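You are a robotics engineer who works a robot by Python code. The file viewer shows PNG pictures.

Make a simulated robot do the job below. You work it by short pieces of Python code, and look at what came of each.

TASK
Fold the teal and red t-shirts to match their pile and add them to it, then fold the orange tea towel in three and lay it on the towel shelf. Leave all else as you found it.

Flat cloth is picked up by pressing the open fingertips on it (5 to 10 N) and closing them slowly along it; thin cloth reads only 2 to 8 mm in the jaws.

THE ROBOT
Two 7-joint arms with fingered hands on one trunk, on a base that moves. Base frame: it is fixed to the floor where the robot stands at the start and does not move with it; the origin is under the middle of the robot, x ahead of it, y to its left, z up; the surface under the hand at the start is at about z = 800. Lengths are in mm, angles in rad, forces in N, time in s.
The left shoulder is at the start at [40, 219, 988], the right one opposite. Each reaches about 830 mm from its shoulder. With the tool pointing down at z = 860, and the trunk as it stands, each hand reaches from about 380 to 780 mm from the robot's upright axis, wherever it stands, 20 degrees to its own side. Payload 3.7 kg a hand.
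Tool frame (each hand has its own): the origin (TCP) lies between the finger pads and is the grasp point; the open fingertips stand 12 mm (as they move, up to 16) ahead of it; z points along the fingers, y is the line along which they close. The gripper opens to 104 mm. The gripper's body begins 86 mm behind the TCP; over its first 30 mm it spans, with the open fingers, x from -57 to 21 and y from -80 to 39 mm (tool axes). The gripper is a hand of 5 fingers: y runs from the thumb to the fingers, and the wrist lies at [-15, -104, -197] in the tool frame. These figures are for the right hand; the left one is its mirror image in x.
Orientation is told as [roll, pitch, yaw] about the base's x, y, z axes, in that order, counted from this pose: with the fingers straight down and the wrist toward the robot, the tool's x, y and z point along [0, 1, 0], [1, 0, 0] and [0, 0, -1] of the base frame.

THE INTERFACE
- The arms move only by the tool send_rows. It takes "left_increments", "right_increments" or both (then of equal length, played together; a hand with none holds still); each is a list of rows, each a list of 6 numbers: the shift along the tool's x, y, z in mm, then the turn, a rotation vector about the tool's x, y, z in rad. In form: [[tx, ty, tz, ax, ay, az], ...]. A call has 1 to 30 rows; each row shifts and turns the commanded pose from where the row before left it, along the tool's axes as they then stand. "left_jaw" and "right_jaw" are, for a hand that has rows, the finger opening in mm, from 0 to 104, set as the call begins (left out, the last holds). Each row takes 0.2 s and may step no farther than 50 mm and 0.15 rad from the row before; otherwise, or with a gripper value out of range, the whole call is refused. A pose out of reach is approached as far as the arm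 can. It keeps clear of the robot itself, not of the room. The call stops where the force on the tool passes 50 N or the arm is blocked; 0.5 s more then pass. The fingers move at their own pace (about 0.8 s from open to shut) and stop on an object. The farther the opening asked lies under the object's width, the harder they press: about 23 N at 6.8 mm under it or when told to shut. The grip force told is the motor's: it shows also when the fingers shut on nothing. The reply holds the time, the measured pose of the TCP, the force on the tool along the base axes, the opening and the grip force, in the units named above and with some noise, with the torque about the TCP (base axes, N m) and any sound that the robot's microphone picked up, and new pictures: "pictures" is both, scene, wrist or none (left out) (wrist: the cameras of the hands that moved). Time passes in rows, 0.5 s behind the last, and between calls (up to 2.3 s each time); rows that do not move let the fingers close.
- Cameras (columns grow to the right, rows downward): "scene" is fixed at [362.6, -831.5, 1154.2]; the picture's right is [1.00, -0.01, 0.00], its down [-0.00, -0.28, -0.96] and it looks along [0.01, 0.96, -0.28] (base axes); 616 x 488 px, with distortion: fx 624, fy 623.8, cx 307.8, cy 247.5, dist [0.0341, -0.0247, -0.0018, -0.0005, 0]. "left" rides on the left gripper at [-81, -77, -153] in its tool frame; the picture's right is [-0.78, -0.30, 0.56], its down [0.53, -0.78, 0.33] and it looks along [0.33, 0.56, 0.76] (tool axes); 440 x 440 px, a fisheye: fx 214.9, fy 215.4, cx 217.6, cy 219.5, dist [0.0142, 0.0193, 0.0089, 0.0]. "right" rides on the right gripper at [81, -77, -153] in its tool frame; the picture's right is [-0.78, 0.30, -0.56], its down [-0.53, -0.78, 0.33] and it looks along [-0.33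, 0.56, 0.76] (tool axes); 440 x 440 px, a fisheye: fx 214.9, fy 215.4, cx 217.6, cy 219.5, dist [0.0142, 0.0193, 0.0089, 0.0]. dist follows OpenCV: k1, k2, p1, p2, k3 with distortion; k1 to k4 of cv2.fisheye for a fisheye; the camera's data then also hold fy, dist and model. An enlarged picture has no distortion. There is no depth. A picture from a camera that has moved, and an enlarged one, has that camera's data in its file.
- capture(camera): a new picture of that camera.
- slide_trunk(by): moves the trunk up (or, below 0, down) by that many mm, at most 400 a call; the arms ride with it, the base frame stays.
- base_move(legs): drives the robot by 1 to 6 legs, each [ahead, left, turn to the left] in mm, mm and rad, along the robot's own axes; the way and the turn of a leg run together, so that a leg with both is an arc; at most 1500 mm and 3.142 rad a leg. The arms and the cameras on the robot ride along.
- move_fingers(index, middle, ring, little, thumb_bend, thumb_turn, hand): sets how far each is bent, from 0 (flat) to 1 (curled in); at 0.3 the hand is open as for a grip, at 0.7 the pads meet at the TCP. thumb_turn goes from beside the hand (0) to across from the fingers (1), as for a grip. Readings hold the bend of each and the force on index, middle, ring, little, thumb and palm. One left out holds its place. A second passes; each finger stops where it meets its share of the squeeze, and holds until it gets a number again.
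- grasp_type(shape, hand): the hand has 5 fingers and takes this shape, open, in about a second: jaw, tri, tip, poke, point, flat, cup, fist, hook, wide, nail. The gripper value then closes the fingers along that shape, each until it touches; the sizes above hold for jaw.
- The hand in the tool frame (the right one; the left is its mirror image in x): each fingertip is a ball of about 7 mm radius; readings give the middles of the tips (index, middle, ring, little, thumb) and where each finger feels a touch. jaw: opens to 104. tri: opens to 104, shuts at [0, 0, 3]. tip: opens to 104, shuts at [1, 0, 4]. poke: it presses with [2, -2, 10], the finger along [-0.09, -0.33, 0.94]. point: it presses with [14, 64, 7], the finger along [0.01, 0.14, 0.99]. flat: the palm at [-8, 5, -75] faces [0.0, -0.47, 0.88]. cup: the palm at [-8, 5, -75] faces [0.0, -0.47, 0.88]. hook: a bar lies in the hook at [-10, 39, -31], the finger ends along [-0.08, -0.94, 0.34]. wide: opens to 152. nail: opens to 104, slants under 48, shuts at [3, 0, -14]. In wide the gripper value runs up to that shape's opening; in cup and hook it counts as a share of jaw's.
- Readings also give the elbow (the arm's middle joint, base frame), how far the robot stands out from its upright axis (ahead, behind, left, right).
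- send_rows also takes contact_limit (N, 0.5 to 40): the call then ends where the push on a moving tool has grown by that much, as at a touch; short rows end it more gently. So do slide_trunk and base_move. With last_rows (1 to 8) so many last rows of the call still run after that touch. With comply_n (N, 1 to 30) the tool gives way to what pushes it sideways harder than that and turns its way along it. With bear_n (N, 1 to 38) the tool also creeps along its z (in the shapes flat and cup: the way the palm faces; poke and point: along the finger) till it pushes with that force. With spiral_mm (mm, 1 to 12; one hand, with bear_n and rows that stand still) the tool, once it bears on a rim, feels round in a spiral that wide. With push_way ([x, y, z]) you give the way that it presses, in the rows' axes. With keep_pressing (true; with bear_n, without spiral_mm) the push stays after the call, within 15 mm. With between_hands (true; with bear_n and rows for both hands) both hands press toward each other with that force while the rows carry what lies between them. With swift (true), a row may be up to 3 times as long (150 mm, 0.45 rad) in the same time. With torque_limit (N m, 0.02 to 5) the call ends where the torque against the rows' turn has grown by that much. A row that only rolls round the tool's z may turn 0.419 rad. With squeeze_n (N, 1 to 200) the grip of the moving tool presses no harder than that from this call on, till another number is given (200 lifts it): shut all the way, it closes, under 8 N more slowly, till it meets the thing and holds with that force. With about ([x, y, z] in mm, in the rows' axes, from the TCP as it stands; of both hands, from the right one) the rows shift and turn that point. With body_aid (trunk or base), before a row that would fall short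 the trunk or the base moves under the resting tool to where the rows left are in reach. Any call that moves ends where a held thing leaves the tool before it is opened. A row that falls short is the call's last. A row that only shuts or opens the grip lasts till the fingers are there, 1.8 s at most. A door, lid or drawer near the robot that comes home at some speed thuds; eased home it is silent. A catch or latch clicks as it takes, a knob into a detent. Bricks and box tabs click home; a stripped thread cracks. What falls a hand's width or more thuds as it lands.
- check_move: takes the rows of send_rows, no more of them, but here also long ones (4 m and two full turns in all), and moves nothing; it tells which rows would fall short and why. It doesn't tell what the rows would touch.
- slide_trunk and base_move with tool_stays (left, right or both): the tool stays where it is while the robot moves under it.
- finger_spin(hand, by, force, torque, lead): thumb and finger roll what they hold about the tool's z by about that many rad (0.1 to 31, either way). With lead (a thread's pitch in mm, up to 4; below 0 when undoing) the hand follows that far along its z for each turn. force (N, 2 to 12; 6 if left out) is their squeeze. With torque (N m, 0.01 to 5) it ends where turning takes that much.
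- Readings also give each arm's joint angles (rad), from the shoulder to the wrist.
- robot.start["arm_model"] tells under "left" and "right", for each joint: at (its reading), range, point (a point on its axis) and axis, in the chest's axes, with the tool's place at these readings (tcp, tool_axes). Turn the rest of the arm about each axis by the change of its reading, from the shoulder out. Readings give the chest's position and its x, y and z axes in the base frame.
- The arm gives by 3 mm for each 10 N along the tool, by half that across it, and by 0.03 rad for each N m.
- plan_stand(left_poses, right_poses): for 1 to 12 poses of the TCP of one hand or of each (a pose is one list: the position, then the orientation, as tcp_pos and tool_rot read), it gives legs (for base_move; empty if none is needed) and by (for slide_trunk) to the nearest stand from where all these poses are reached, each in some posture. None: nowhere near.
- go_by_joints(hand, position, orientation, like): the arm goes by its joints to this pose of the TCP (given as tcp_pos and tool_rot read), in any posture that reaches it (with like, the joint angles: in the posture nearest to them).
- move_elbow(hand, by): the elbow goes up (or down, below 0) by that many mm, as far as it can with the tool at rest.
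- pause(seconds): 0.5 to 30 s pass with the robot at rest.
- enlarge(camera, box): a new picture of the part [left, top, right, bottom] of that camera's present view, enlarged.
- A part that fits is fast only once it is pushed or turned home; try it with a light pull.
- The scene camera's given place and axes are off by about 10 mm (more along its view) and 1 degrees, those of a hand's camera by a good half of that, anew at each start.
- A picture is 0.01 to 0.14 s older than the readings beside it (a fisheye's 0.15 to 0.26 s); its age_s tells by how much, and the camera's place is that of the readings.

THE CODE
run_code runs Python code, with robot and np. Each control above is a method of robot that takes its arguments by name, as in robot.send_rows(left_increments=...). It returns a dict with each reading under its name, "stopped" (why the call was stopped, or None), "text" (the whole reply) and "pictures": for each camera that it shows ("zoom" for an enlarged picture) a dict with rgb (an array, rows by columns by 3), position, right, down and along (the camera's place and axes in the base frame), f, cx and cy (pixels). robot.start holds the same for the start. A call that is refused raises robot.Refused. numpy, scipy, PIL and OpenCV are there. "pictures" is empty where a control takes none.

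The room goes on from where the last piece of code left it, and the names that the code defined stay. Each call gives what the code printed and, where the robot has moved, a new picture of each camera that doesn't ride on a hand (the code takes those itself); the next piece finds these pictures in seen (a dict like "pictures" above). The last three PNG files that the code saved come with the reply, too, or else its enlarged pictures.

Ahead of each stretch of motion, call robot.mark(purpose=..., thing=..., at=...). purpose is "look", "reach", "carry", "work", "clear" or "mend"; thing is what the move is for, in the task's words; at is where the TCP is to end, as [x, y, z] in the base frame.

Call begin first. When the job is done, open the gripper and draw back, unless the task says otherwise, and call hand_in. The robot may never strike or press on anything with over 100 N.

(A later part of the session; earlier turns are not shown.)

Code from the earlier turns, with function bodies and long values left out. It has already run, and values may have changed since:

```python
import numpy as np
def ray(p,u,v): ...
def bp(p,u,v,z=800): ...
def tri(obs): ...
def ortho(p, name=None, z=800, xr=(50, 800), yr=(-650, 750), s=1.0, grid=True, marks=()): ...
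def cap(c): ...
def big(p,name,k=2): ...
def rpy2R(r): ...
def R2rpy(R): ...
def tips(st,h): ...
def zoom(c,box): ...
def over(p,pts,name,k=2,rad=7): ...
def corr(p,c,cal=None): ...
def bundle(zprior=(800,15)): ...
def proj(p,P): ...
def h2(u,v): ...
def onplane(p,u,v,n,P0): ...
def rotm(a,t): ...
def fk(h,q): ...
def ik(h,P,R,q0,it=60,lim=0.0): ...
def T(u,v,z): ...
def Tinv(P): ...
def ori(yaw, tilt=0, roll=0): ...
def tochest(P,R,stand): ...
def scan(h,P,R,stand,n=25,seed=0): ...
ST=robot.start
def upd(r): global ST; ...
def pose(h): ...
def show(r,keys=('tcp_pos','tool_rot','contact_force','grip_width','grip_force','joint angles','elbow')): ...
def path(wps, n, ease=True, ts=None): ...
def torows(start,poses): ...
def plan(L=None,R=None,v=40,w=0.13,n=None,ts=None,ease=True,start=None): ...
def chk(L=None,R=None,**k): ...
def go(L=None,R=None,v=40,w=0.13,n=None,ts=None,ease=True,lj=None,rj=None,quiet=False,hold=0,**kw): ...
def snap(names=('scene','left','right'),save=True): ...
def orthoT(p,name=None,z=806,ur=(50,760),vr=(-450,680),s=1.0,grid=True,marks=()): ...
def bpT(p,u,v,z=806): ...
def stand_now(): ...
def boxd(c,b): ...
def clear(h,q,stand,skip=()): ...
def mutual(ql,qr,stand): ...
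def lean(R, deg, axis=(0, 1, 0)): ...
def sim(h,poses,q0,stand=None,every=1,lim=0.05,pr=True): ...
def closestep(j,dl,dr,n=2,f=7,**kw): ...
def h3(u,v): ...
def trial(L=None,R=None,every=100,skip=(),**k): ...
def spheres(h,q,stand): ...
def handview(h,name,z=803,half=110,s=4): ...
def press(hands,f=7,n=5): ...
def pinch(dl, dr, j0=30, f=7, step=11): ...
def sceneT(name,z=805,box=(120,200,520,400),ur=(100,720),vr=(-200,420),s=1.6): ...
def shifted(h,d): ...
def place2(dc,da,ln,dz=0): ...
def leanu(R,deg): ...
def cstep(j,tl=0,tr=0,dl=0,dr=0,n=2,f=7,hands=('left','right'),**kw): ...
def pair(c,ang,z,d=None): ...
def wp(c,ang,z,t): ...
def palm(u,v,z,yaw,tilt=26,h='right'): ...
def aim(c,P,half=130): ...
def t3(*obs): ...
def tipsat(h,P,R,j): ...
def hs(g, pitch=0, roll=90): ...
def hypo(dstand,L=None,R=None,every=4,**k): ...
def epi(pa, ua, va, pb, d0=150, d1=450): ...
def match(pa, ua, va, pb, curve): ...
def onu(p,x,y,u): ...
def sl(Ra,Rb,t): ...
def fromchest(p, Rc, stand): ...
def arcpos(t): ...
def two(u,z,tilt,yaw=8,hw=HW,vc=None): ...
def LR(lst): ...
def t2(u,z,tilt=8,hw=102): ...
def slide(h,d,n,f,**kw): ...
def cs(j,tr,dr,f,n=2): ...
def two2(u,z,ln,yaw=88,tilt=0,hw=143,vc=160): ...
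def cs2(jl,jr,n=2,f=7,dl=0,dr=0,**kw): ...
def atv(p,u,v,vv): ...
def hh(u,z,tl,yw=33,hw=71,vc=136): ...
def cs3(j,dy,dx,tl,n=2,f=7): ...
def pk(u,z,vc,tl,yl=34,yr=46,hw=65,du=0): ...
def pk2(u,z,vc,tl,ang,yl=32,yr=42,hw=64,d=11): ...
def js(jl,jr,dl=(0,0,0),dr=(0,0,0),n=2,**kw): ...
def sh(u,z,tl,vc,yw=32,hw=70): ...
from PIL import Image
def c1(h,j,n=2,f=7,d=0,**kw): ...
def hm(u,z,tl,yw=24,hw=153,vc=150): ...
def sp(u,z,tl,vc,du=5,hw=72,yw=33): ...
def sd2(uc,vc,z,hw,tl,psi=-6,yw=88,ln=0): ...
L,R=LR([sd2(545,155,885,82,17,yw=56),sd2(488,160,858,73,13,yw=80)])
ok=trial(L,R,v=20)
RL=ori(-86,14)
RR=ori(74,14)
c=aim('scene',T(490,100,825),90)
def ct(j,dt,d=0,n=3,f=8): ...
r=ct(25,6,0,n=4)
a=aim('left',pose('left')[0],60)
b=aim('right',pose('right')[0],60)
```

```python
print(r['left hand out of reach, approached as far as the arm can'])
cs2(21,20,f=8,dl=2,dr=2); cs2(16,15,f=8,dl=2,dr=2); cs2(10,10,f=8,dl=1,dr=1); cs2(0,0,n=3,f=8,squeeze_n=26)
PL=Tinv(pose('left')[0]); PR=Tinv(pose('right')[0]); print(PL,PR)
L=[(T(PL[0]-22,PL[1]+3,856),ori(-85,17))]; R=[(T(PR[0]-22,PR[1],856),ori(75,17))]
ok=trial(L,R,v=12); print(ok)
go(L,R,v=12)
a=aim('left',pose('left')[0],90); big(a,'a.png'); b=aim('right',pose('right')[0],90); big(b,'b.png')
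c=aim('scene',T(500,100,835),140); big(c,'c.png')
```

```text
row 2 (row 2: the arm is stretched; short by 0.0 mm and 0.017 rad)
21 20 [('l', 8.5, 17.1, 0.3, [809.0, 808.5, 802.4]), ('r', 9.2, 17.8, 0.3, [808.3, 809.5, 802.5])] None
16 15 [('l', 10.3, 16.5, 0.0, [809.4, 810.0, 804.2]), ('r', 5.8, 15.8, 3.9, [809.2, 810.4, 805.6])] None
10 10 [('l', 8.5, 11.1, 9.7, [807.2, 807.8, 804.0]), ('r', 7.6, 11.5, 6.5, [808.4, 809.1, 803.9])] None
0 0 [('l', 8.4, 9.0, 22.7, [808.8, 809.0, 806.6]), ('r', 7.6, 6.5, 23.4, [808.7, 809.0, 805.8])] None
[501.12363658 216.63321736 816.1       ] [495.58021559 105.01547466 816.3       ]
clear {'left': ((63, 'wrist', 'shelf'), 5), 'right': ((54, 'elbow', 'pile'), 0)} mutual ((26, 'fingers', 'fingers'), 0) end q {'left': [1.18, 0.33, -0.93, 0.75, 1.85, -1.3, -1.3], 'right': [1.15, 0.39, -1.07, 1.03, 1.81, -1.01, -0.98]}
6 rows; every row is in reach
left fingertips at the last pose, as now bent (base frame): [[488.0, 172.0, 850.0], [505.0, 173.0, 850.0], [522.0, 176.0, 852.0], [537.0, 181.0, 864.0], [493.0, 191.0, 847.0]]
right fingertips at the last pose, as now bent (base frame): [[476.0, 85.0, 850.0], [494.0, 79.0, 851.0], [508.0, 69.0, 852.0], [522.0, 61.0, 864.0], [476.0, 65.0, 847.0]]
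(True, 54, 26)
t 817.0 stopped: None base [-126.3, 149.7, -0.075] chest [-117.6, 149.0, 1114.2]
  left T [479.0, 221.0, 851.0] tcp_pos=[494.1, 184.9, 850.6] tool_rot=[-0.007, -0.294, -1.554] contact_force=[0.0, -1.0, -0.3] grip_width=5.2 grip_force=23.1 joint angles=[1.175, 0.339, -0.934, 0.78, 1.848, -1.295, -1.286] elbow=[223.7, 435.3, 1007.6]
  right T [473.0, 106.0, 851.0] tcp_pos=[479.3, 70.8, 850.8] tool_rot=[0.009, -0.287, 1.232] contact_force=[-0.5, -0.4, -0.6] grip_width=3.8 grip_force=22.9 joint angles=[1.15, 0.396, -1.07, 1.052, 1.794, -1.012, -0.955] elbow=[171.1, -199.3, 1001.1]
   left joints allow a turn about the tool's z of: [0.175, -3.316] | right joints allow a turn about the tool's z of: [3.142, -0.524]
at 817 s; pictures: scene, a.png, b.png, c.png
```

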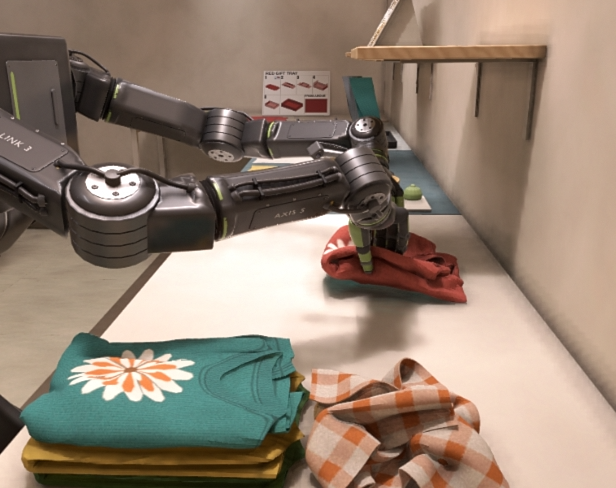

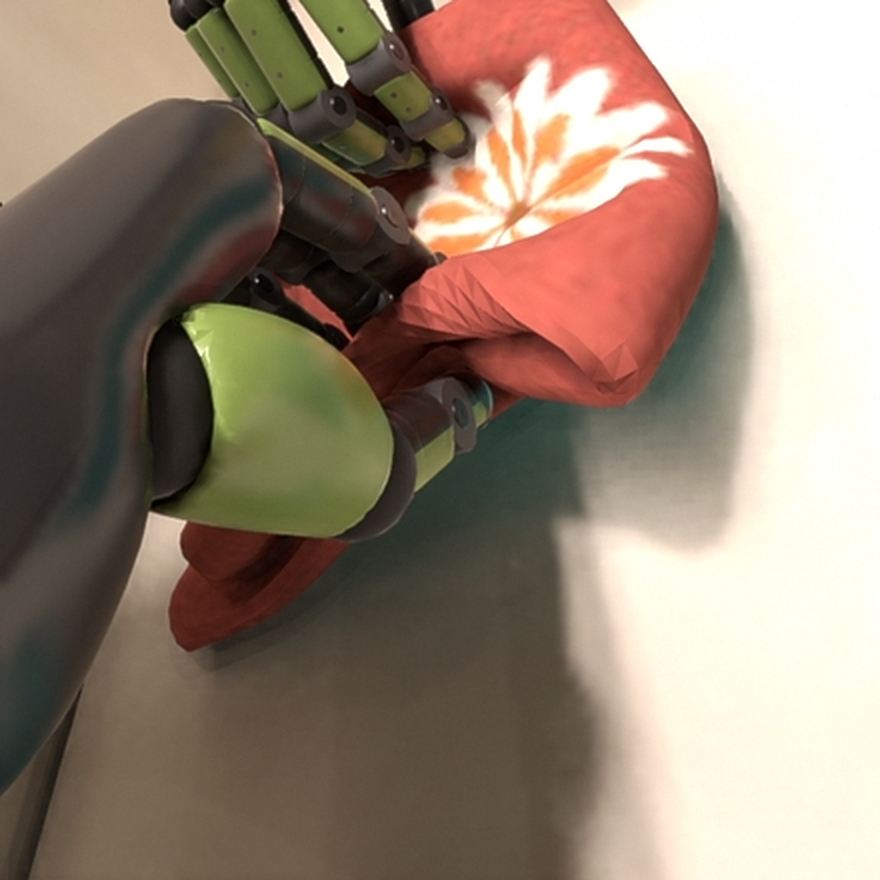

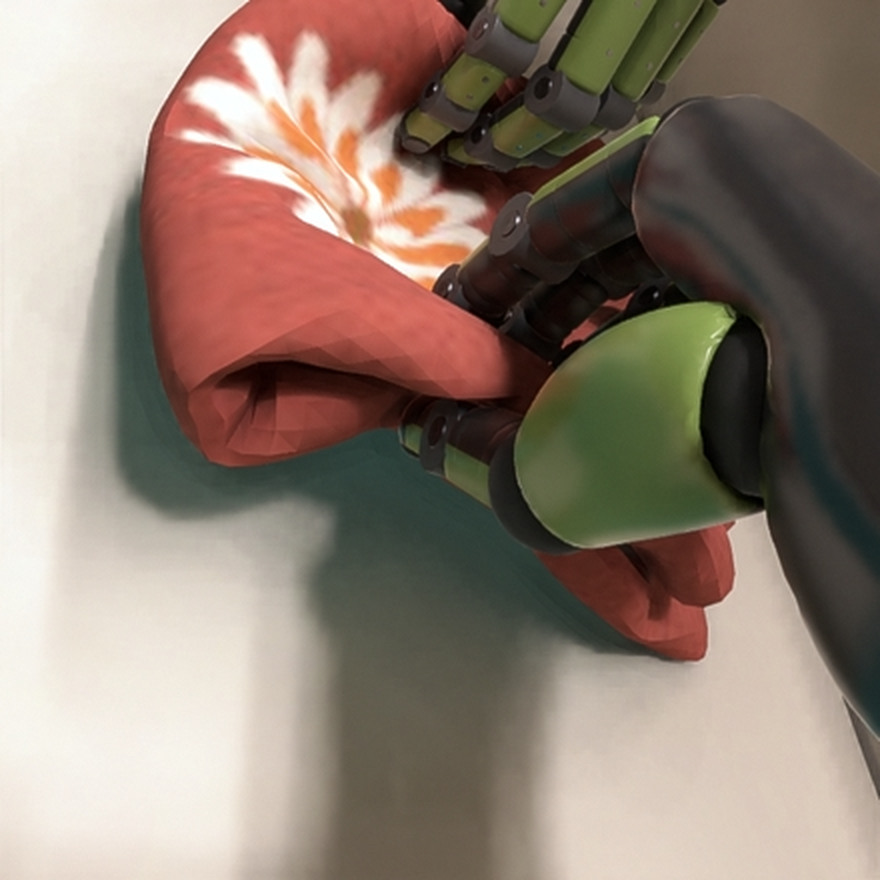

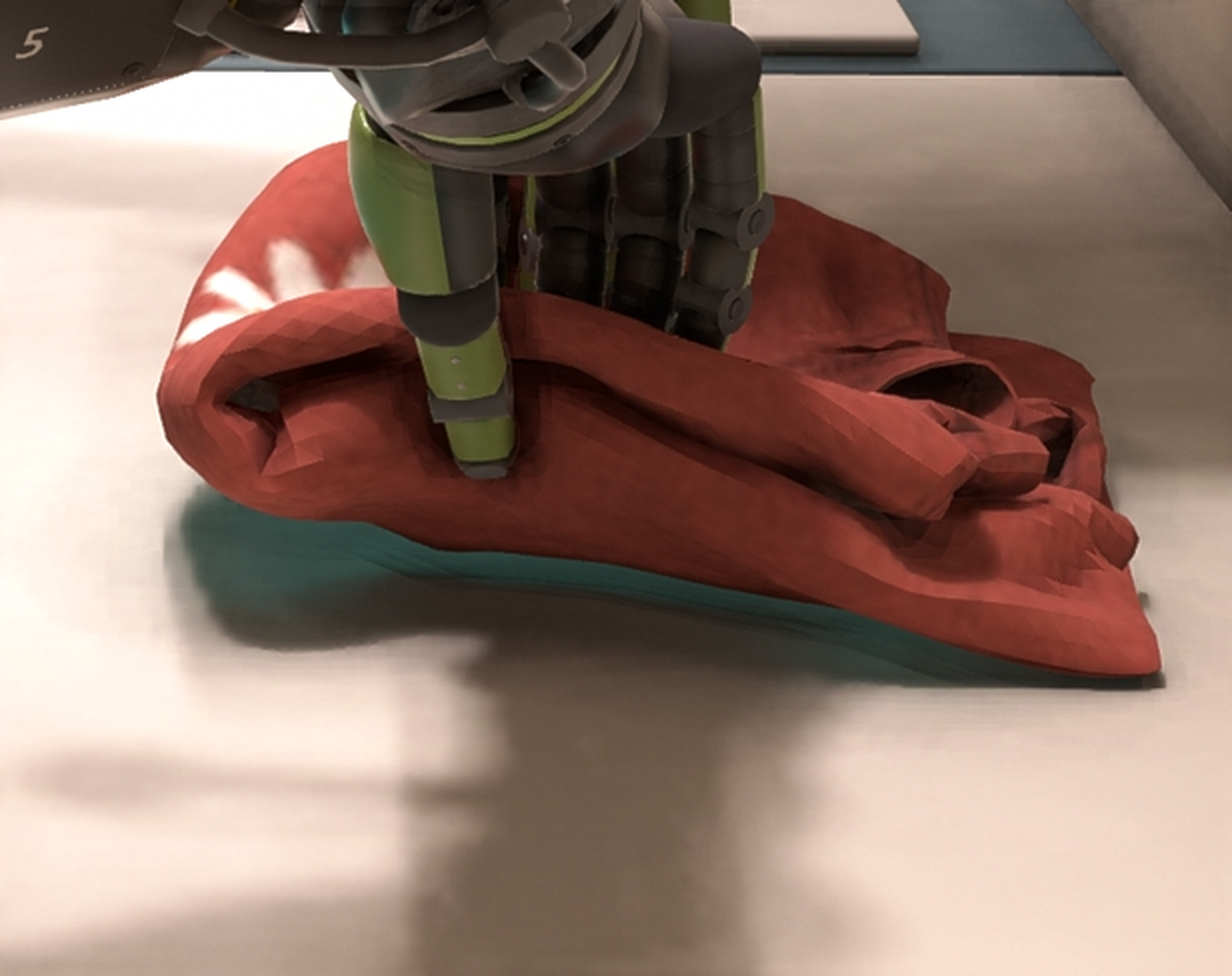

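```python
robot.mark(purpose='carry',thing='red t-shirt',at=T(215,-277,895).tolist())
L,R=LR([sd2(410,158,866,58,17,psi=-3,yw=80),sd2(362,135,900,58,17,psi=-1,yw=80),sd2(345,70,975,58,18,psi=1,yw=80),sd2(365,-10,1030,58,18,psi=2,yw=80)])
ok=trial(L,R,v=24); print(ok)
if ok[0] and ok[1]>15 and ok[2]>12:
    go(L,R,v=24)
    c=corr(zoom('scene',(150,60,560,385)),'scene'); big(c,'c.png')
    pl=corr(cap('left'),'left'); pr=corr(cap('right'),'right')
    Image.fromarray(np.hstack([np.array(Image.fromarray(p['rgb']).resize((880,880),Image.LANCZOS)) for p in (pl,pr)])).save('h.png')
```

```text
clear {'left': ((42, 'wrist', 'shelf'), 17), 'right': ((54, 'elbow', 'pile'), 2)} mutual ((29, 'fingers', 'fingers'), 0) end q {'left': [1.36, 0.31, -1.03, 1.55, 1.55, -1.09, -0.24], 'right': [1.27, 0.92, -0.87, 1.47, 2.1, -1.41, -0.89]}
18 rows; every row is in reach
left fingertips at the last pose, as now bent (base frame): [[359.0, 7.0, 1029.0], [377.0, 11.0, 1029.0], [393.0, 18.0, 1031.0], [408.0, 24.0, 1043.0], [363.0, 27.0, 1026.0]]
right fingertips at the last pose, as now bent (base frame): [[355.0, -82.0, 1029.0], [374.0, -87.0, 1029.0], [390.0, -93.0, 1031.0], [403.0, -102.0, 1043.0], [358.0, -102.0, 1025.0]]
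(True, 42, 29)
t 821.7 stopped: None base [-126.3, 149.7, -0.075] chest [-119.2, 147.3, 1114.3]
  left T [362.0, 48.0, 1029.0] tcp_pos=[364.2, 21.0, 1029.1] tool_rot=[0.002, -0.314, -1.43] contact_force=[0.3, 0.0, -0.6] grip_width=5.2 grip_force=23.4 joint angles=[1.358, 0.307, -1.028, 1.555, 1.539, -1.093, -0.227] elbow=[241.7, 421.9, 1061.3]
  right T [367.0, -67.0, 1029.0] tcp_pos=[360.7, -94.4, 1029.4] tool_rot=[0.001, -0.314, 1.358] contact_force=[0.6, 0.3, -0.6] grip_width=3.8 grip_force=22.8 joint angles=[1.271, 0.923, -0.862, 1.475, 2.098, -1.41, -0.881] elbow=[81.9, -330.6, 1067.6]
   left joints allow a turn about the tool's z of: [1.571, -3.316] | right joints allow a turn about the tool's z of: [4.189, -1.92]
at 822 s; pictures: scene, c.png, h.png
```

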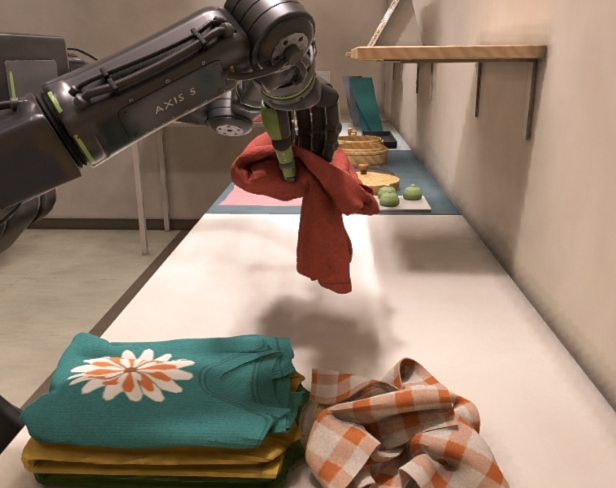

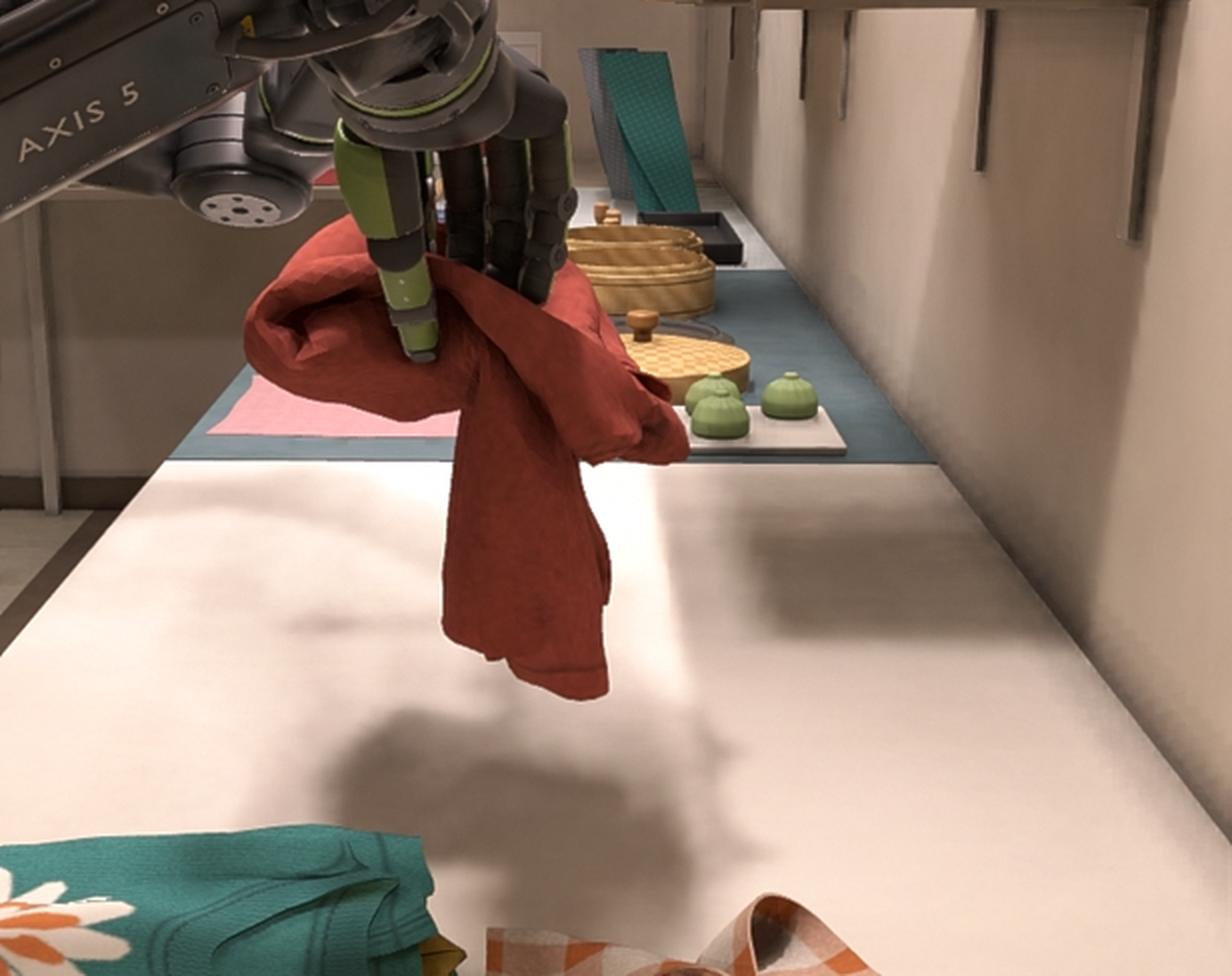

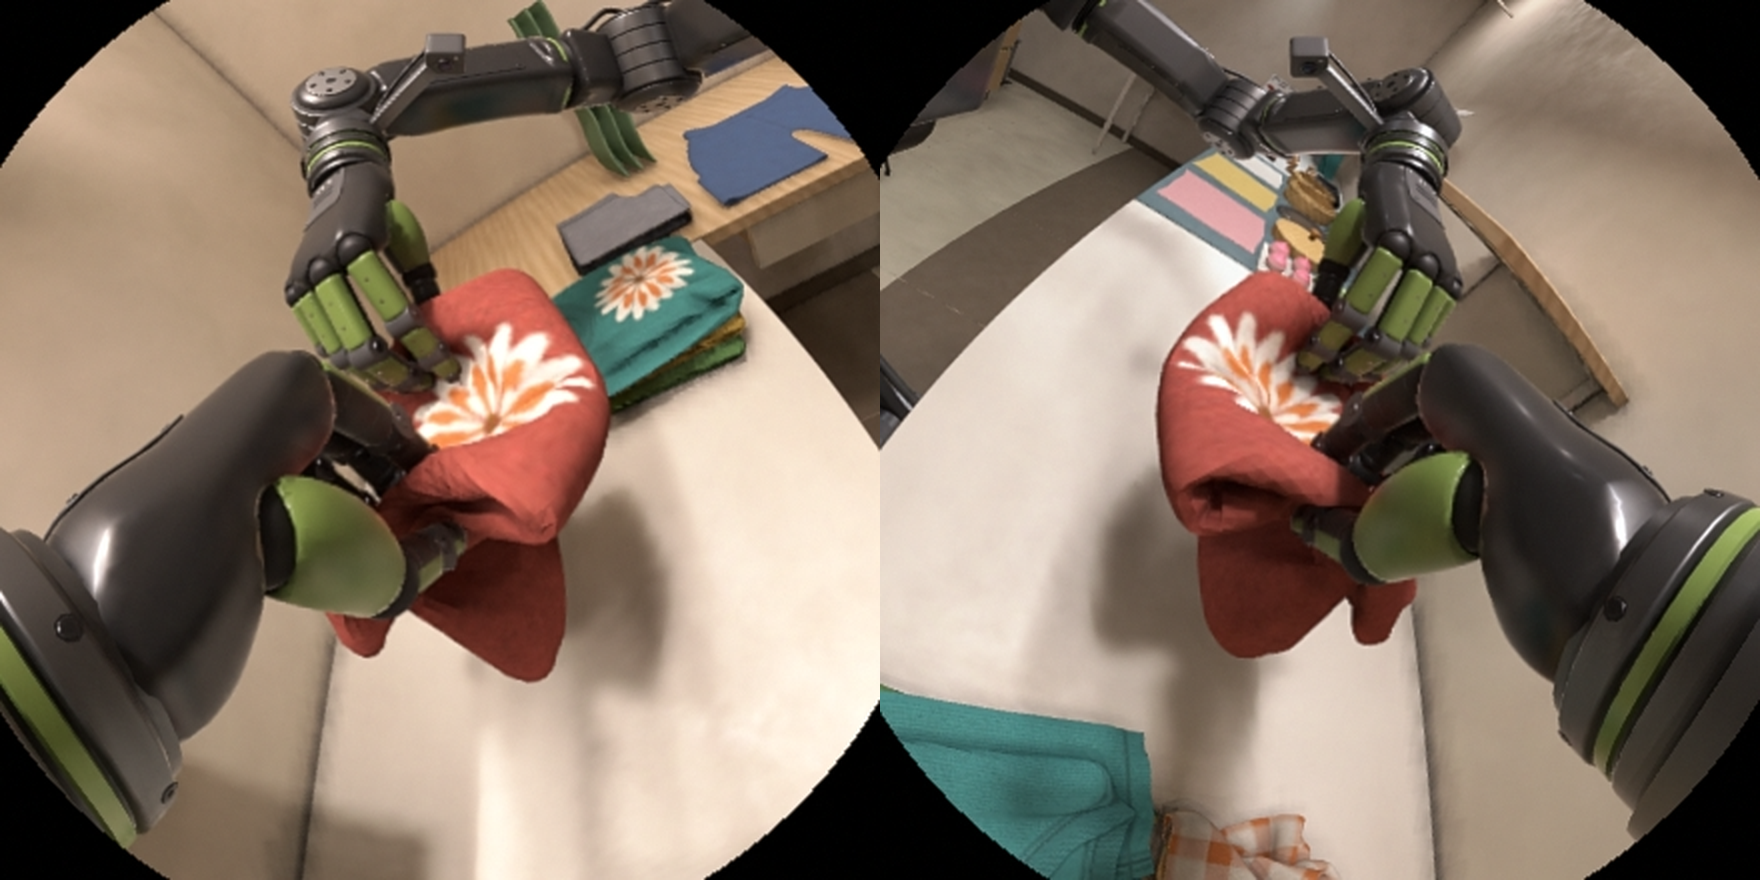

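```python
c=aim('scene',T(410,-40,945),125); 
im=np.clip((c['rgb']/255.)**0.6*255,0,255).astype(np.uint8); Image.fromarray(im).resize((1232,976),Image.LANCZOS).save('c.png')
a=aim('left',T(400,10,930),130); b=aim('right',T(400,-40,930),130)
Image.fromarray(np.hstack([np.array(Image.fromarray(np.clip((p['rgb']/255.)**0.6*255,0,255).astype(np.uint8)).resize((880,880),Image.LANCZOS)) for p in (a,b)])).save('h.png')
```

```text
at 822 s; pictures: c.png, h.png
```

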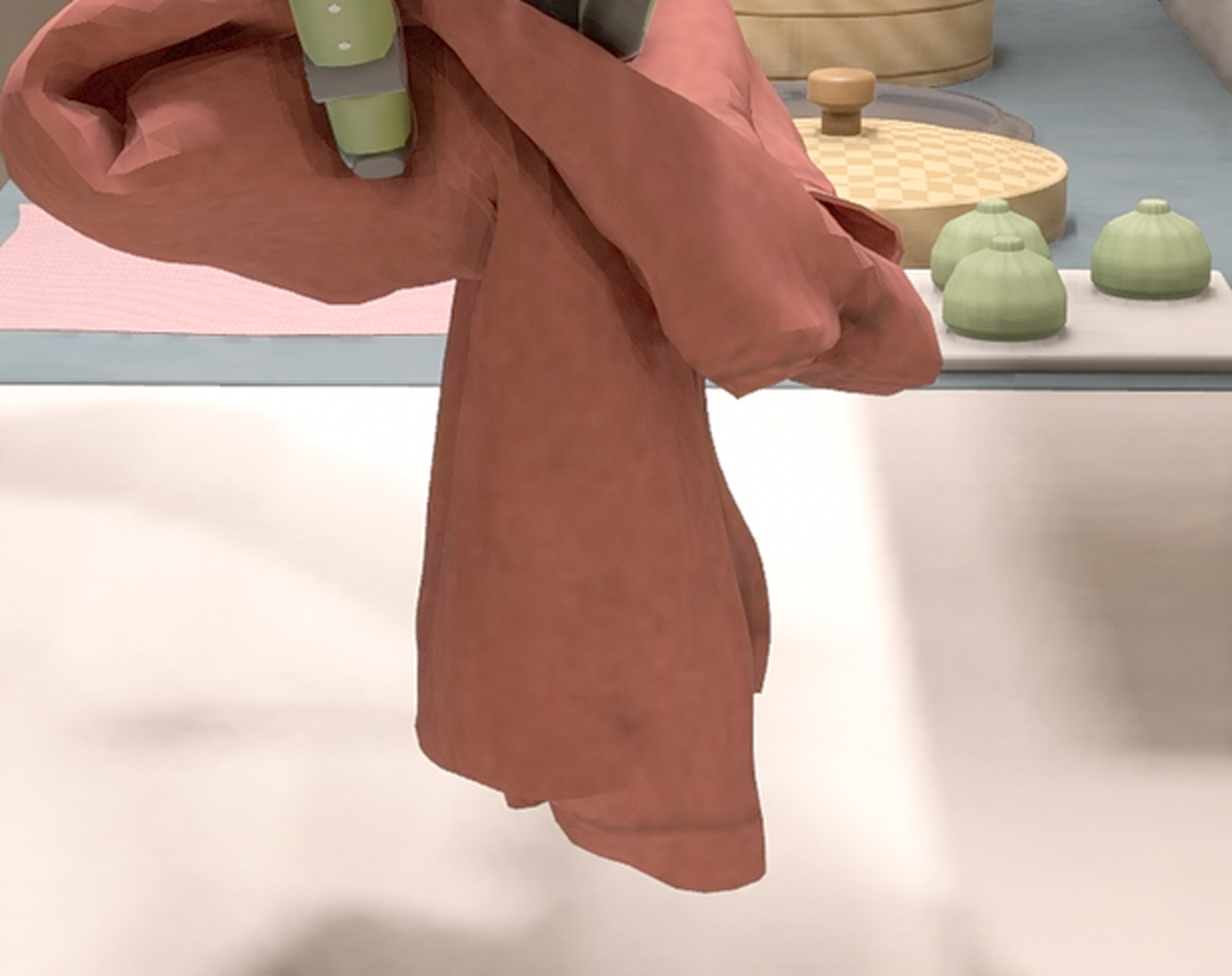

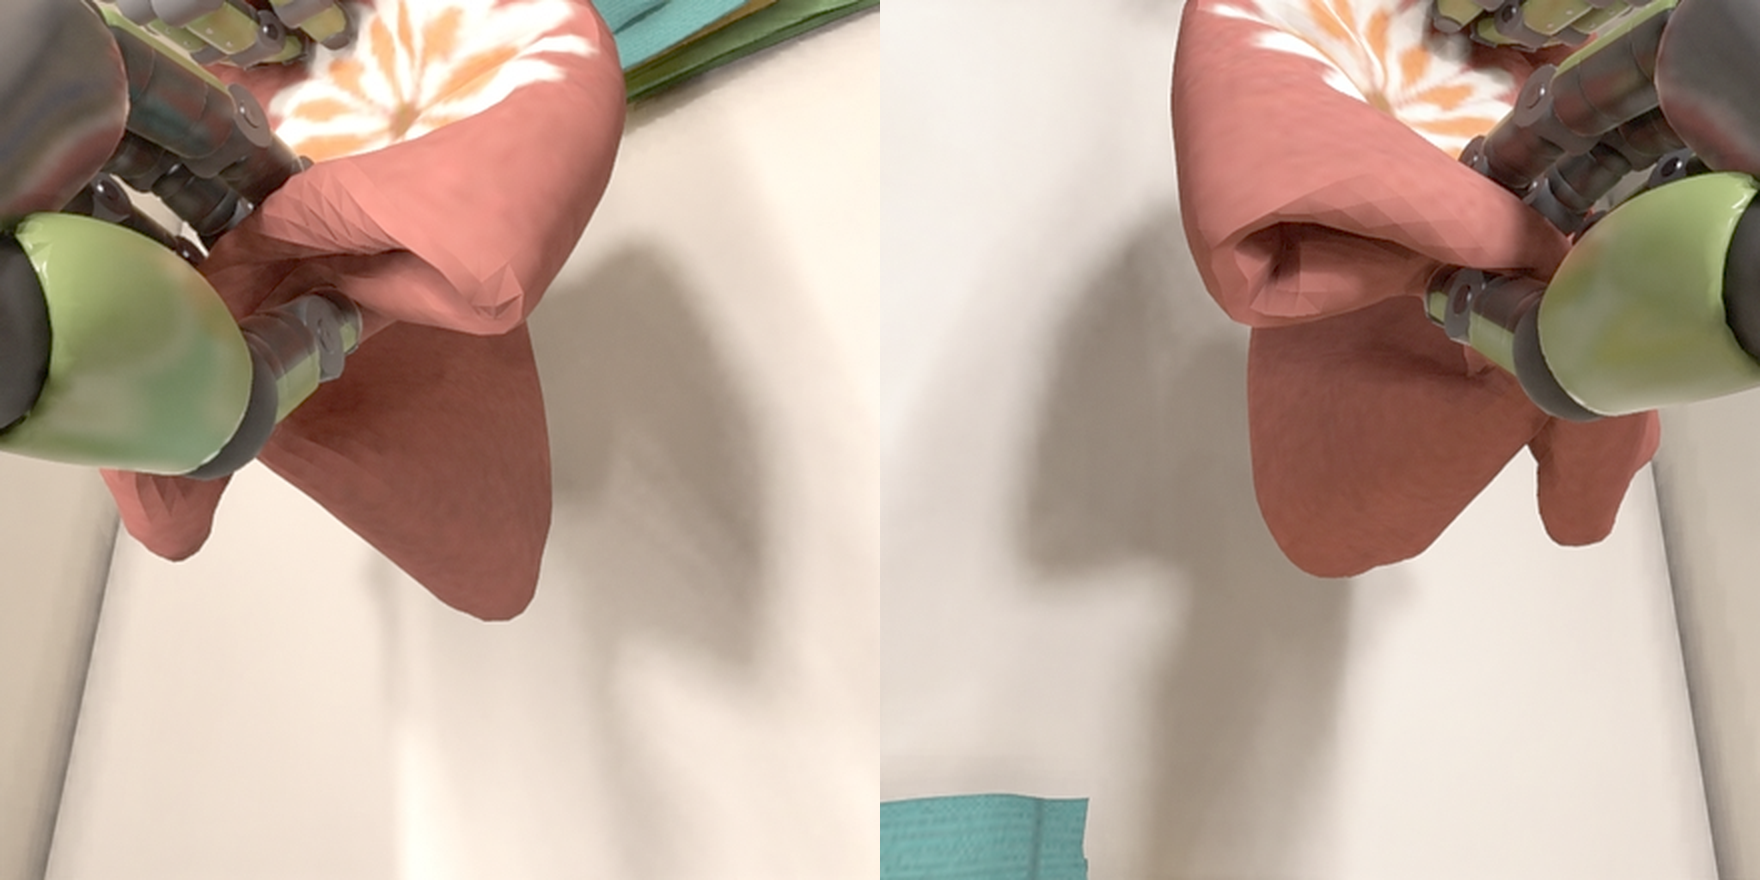

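```python
print(t3((c,425,752),(b,445,577)), t3((c,520,806),(b,540,555)))
for px in((425,752),(520,806),(700,890),(765,870),(765,692),(940,370),(340,302),(2,100)):
    print(px,[atv(c,*px,vv).tolist() for vv in(-90,-40,60)])
print(bpT(a,*h2(500,620),880),bpT(a,*h2(500,620),895),bpT(b,*h2(450,577),895))
cp=aim('scene',T(330,-277,850),190); big(cp,'c.png')
d=aim('right',T(270,-270,860),200); big(d,'d.png')
```

```text
(array([ 385.1, -115. ,  921.3]), [[26.0, -18.0], [-20.0, 5.0]]) (array([ 409.9, -106.6,  916.8]), [[46.0, -41.0], [-35.0, 10.0]])
(425, 752) [[373.6, -90.0, 905.2], [370.3, -40.0, 887.8], [363.8, 60.0, 853.0]]
(520, 806) [[392.0, -90.0, 894.3], [390.0, -40.0, 876.1], [386.1, 60.0, 839.8]]
(700, 890) [[427.2, -90.0, 877.2], [427.7, -40.0, 857.9], [428.6, 60.0, 819.2]]
(765, 870) [[439.9, -90.0, 881.5], [441.2, -40.0, 862.5], [443.8, 60.0, 824.4]]
(765, 692) [[439.3, -90.0, 918.2], [440.6, -40.0, 901.6], [443.2, 60.0, 868.6]]
(940, 370) [[471.1, -90.0, 982.1], [474.6, -40.0, 969.9], [481.5, 60.0, 945.7]]
(340, 302) [[358.5, -90.0, 994.5], [354.2, -40.0, 983.3], [345.6, 60.0, 960.7]]
(2, 100) [[296.1, -90.0, 1032.6], [287.5, -40.0, 1023.9], [270.3, 60.0, 1006.7]]
[532.5 -74.4 880. ] [517.1 -62.5 895. ] [310.9 -27.5 895. ]
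at 822 s; pictures: c.png, d.png
```

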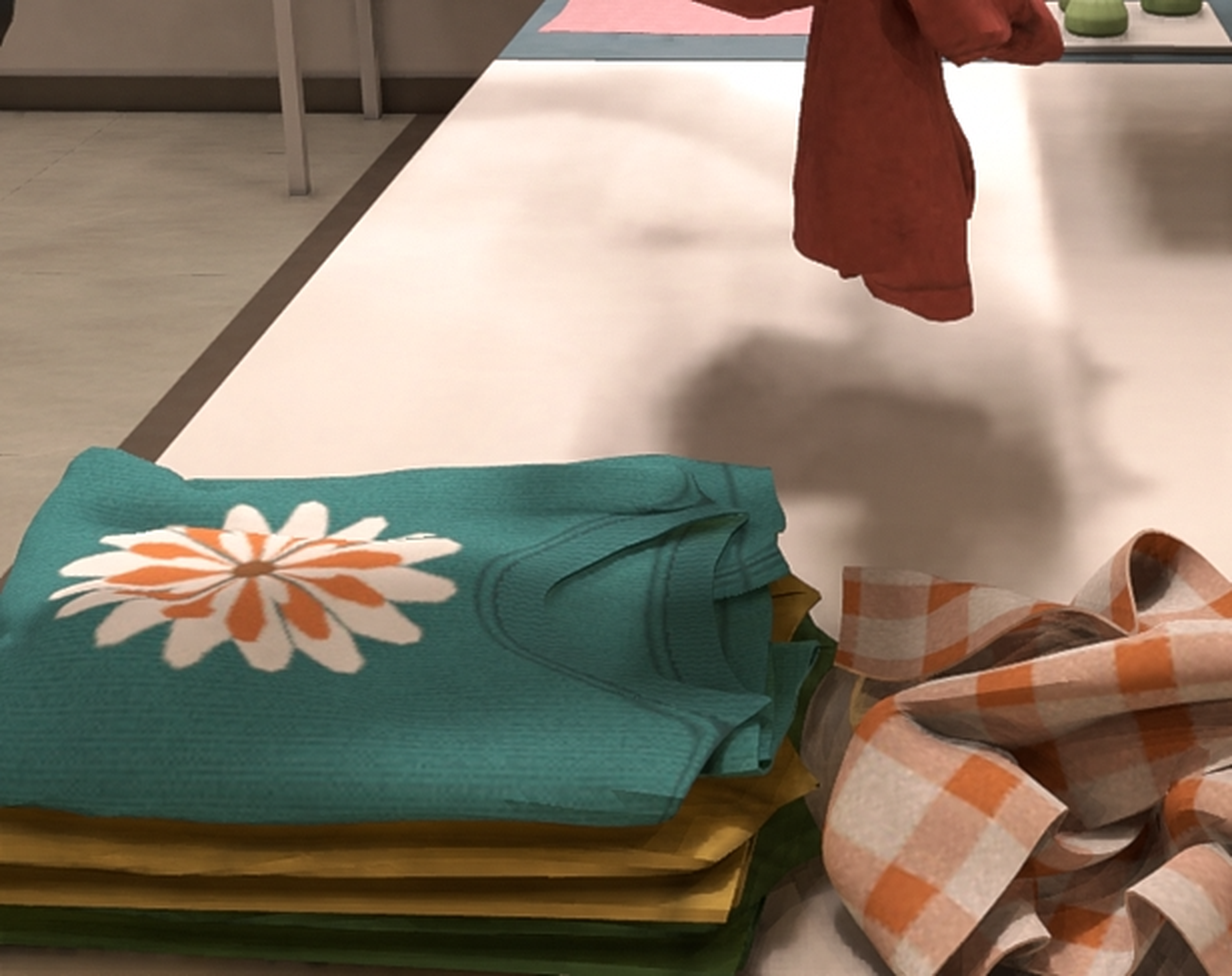

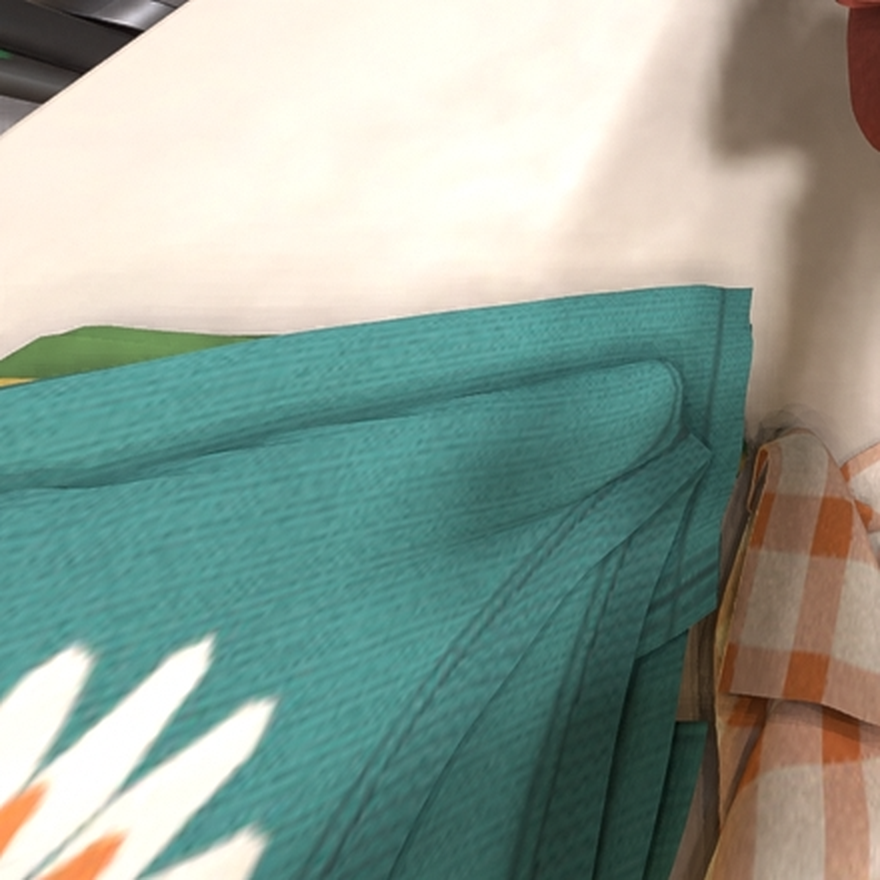

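```python
sd=np.array(stand_now()); dv=-52-sd[1]; print(sd,dv)
L,R=LR([sd2(372,-268-dv,1062,58,18,psi=2.7,yw=80)])
ok=trial(L,R,v=16); print(ok)
if ok[0] and ok[1]>15 and ok[2]>12:
    go(L,R,v=16,quiet=True); sd=np.array(stand_now())
    cl=[(clear('left',ST['left_joint angles'],tuple(sd+[0,dv*f,0,0])),clear('right',ST['right_joint angles'],tuple(sd+[0,dv*f,0,0]))) for f in (0,.25,.5,.75,1)]; print(cl)
    if min(min(a[0],b[0]) for a,b in cl)>15:
        r=upd(robot.base_move(legs=[[0,dv,0]])); show(r)
        c=corr(zoom('scene',(20,60,560,488)),'scene'); big(c,'c.png')
        pl=corr(cap('left'),'left'); pr=corr(cap('right'),'right')
        Image.fromarray(np.hstack([np.array(Image.fromarray(p['rgb']).resize((880,880),Image.LANCZOS)) for p in (pl,pr)])).save('h.png')
```

```text
[-1.29788403e+02  1.38061220e+02 -4.71834635e-02  1.11430000e+03] -190.06122023386266
clear {'left': ((44, 'wrist', 'shelf'), 0), 'right': ((131, 'elbow', 'pile'), 0)} mutual ((32, 'fingers', 'fingers'), 0) end q {'left': [1.46, 0.11, -1.05, 1.35, 1.51, -1.09, -0.19], 'right': [1.36, 0.93, -0.84, 1.25, 2.14, -1.61, -1.0]}
7 rows; every row is in reach
left fingertips at the last pose, as now bent (base frame): [[362.0, -61.0, 1062.0], [379.0, -57.0, 1062.0], [396.0, -51.0, 1064.0], [410.0, -44.0, 1076.0], [366.0, -41.0, 1059.0]]
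right fingertips at the last pose, as now bent (base frame): [[358.0, -150.0, 1061.0], [376.0, -155.0, 1062.0], [392.0, -162.0, 1064.0], [406.0, -170.0, 1076.0], [361.0, -170.0, 1058.0]]
(True, 44, 32)
[((48, 'wrist', 'shelf'), (154, 'elbow', 'pile')), ((59, 'wrist', 'shelf'), (154, 'elbow', 'pile')), ((85, 'wrist', 'shelf'), (159, 'elbow', 'pile')), ((113, 'fore', 'shelf'), (173, 'elbow', 'pile')), ((133, 'fore', 'shelf'), (190, 'elbow', 'grey'))]
t 826.3 stopped: None base [-136.1, -43.7, -0.07] chest [-132.9, -42.7, 1112.4]
  left T [371.0, -211.0, 1062.0] tcp_pos=[354.4, -238.4, 1061.6] tool_rot=[0.003, -0.313, -1.432] contact_force=[0.2, -0.2, -0.8] grip_width=5.2 grip_force=22.6 joint angles=[1.464, 0.099, -1.042, 1.349, 1.511, -1.1, -0.201] elbow=[234.8, 166.5, 1089.3]
  right T [376.0, -329.0, 1062.0] tcp_pos=[350.7, -355.6, 1061.7] tool_rot=[0.001, -0.312, 1.363] contact_force=[0.6, 0.6, -0.1] grip_width=3.8 grip_force=22.8 joint angles=[1.382, 0.946, -0.859, 1.255, 2.147, -1.609, -0.997] elbow=[66.5, -522.5, 1089.8]
at 827 s; pictures: scene, c.png, h.png
```

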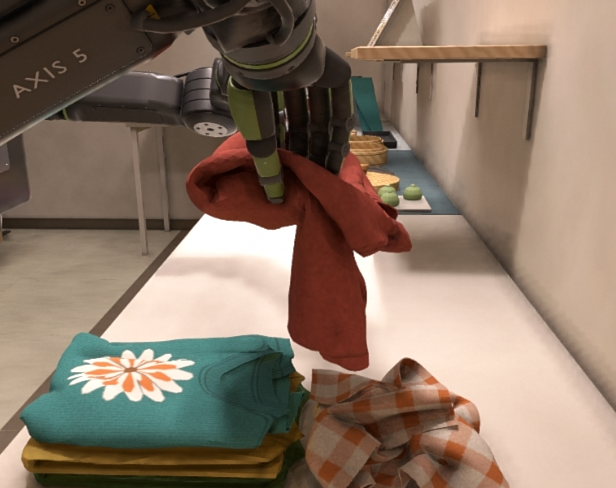

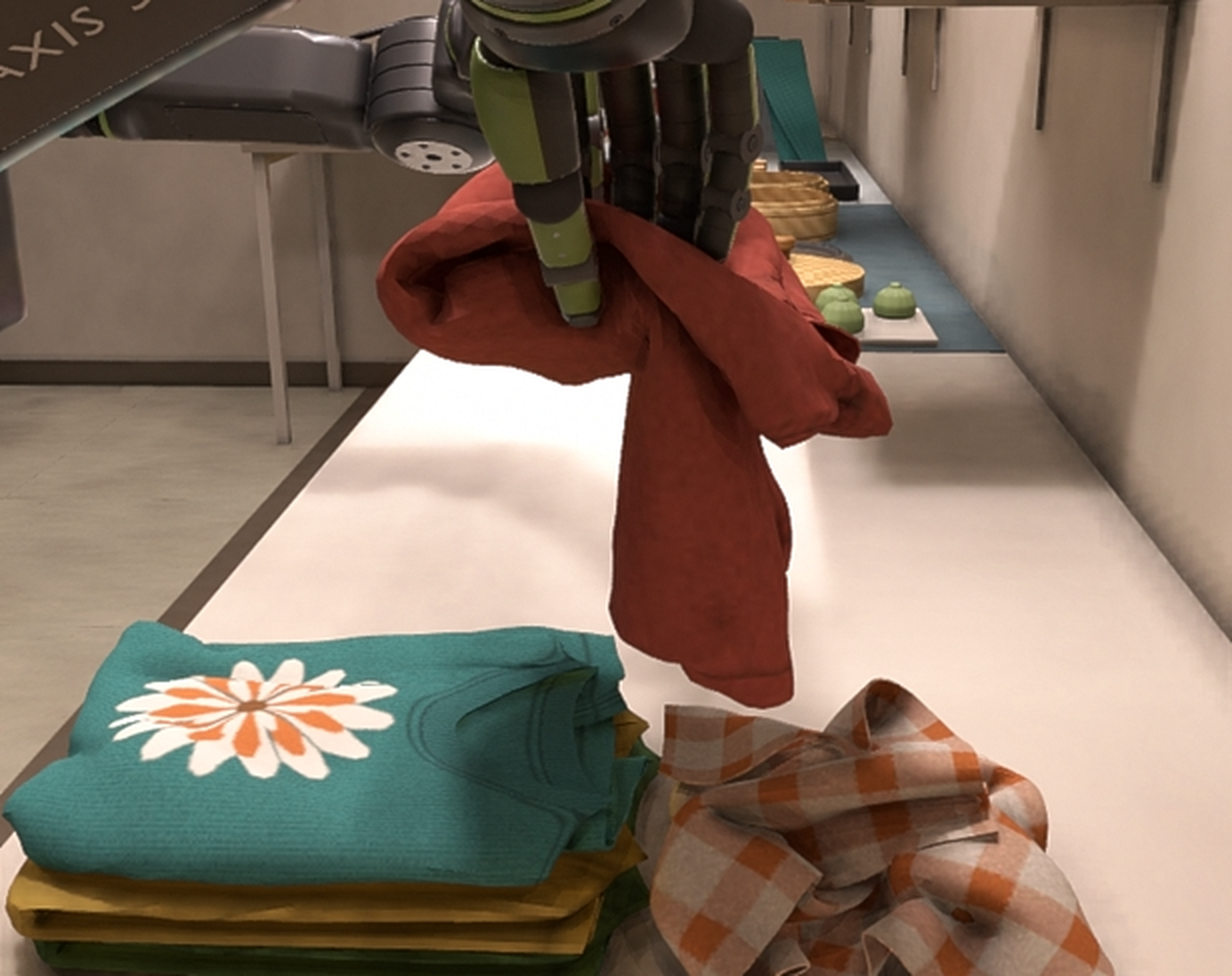

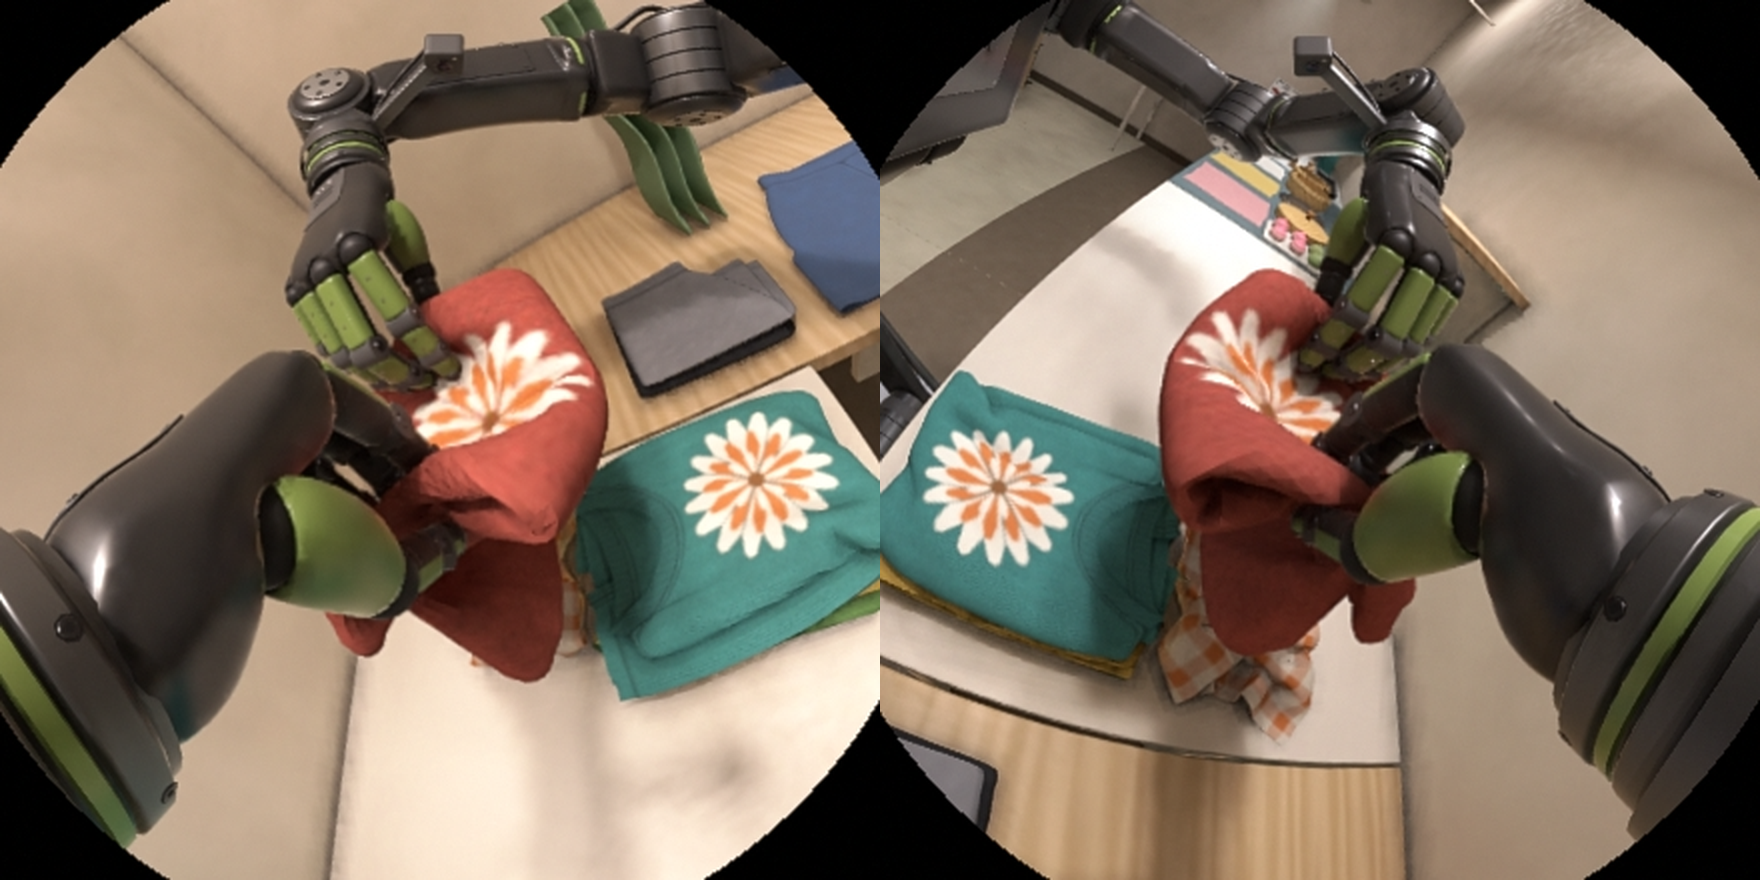

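```python
L,R=LR([sd2(374,-269,1010,58,18,psi=2.7,yw=80),sd2(360,-269,990,58,18,psi=2.7,yw=80),sd2(318,-270,980,58,18,psi=2.7,yw=80)])
ok=trial(L,R,v=16); print(ok)
if ok[0] and ok[1]>15 and ok[2]>12:
    go(L,R,v=16)
    c=corr(zoom('scene',(20,140,460,488)),'scene'); big(c,'c.png')
    pl=corr(cap('left'),'left'); pr=corr(cap('right'),'right')
    Image.fromarray(np.hstack([np.array(Image.fromarray(p['rgb']).resize((880,880),Image.LANCZOS)) for p in (pl,pr)])).save('h.png')
```

```text
clear {'left': ((123, 'fingers', 'towel'), 7), 'right': ((122, 'fingers', 'towel'), 7)} mutual ((32, 'fingers', 'fingers'), 4) end q {'left': [1.29, 0.19, -1.15, 1.64, 1.31, -0.98, -0.01], 'right': [1.08, 1.17, -0.83, 1.57, 2.23, -1.39, -1.09]}
11 rows; every row is in reach
left fingertips at the last pose, as now bent (base frame): [[292.0, -247.0, 981.0], [310.0, -243.0, 980.0], [326.0, -236.0, 982.0], [340.0, -230.0, 995.0], [296.0, -227.0, 978.0]]
right fingertips at the last pose, as now bent (base frame): [[290.0, -336.0, 979.0], [308.0, -341.0, 980.0], [324.0, -348.0, 981.0], [338.0, -356.0, 994.0], [293.0, -356.0, 976.0]]
(True, 122, 32)
t 830.3 stopped: None base [-136.2, -43.7, -0.07] chest [-133.1, -43.8, 1113.5]
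  left T [313.0, -211.0, 980.0] tcp_pos=[296.7, -233.2, 980.0] tool_rot=[0.002, -0.314, -1.423] contact_force=[0.2, -0.2, -0.2] grip_width=5.2 grip_force=22.6 joint angles=[1.279, 0.19, -1.134, 1.658, 1.295, -0.998, -0.002] elbow=[226.2, 195.0, 1030.8]
  right T [321.0, -327.0, 979.0] tcp_pos=[295.7, -349.5, 979.2] tool_rot=[0.003, -0.31, 1.372] contact_force=[-0.2, -0.1, -1.0] grip_width=3.8 grip_force=22.6 joint angles=[1.082, 1.161, -0.829, 1.573, 2.222, -1.398, -1.082] elbow=[-4.6, -557.2, 1059.6]
   left joints allow a turn about the tool's z of: [1.745, -2.793] | right joints allow a turn about the tool's z of: [3.84, -2.094]
at 831 s; pictures: scene, c.png, h.png
```

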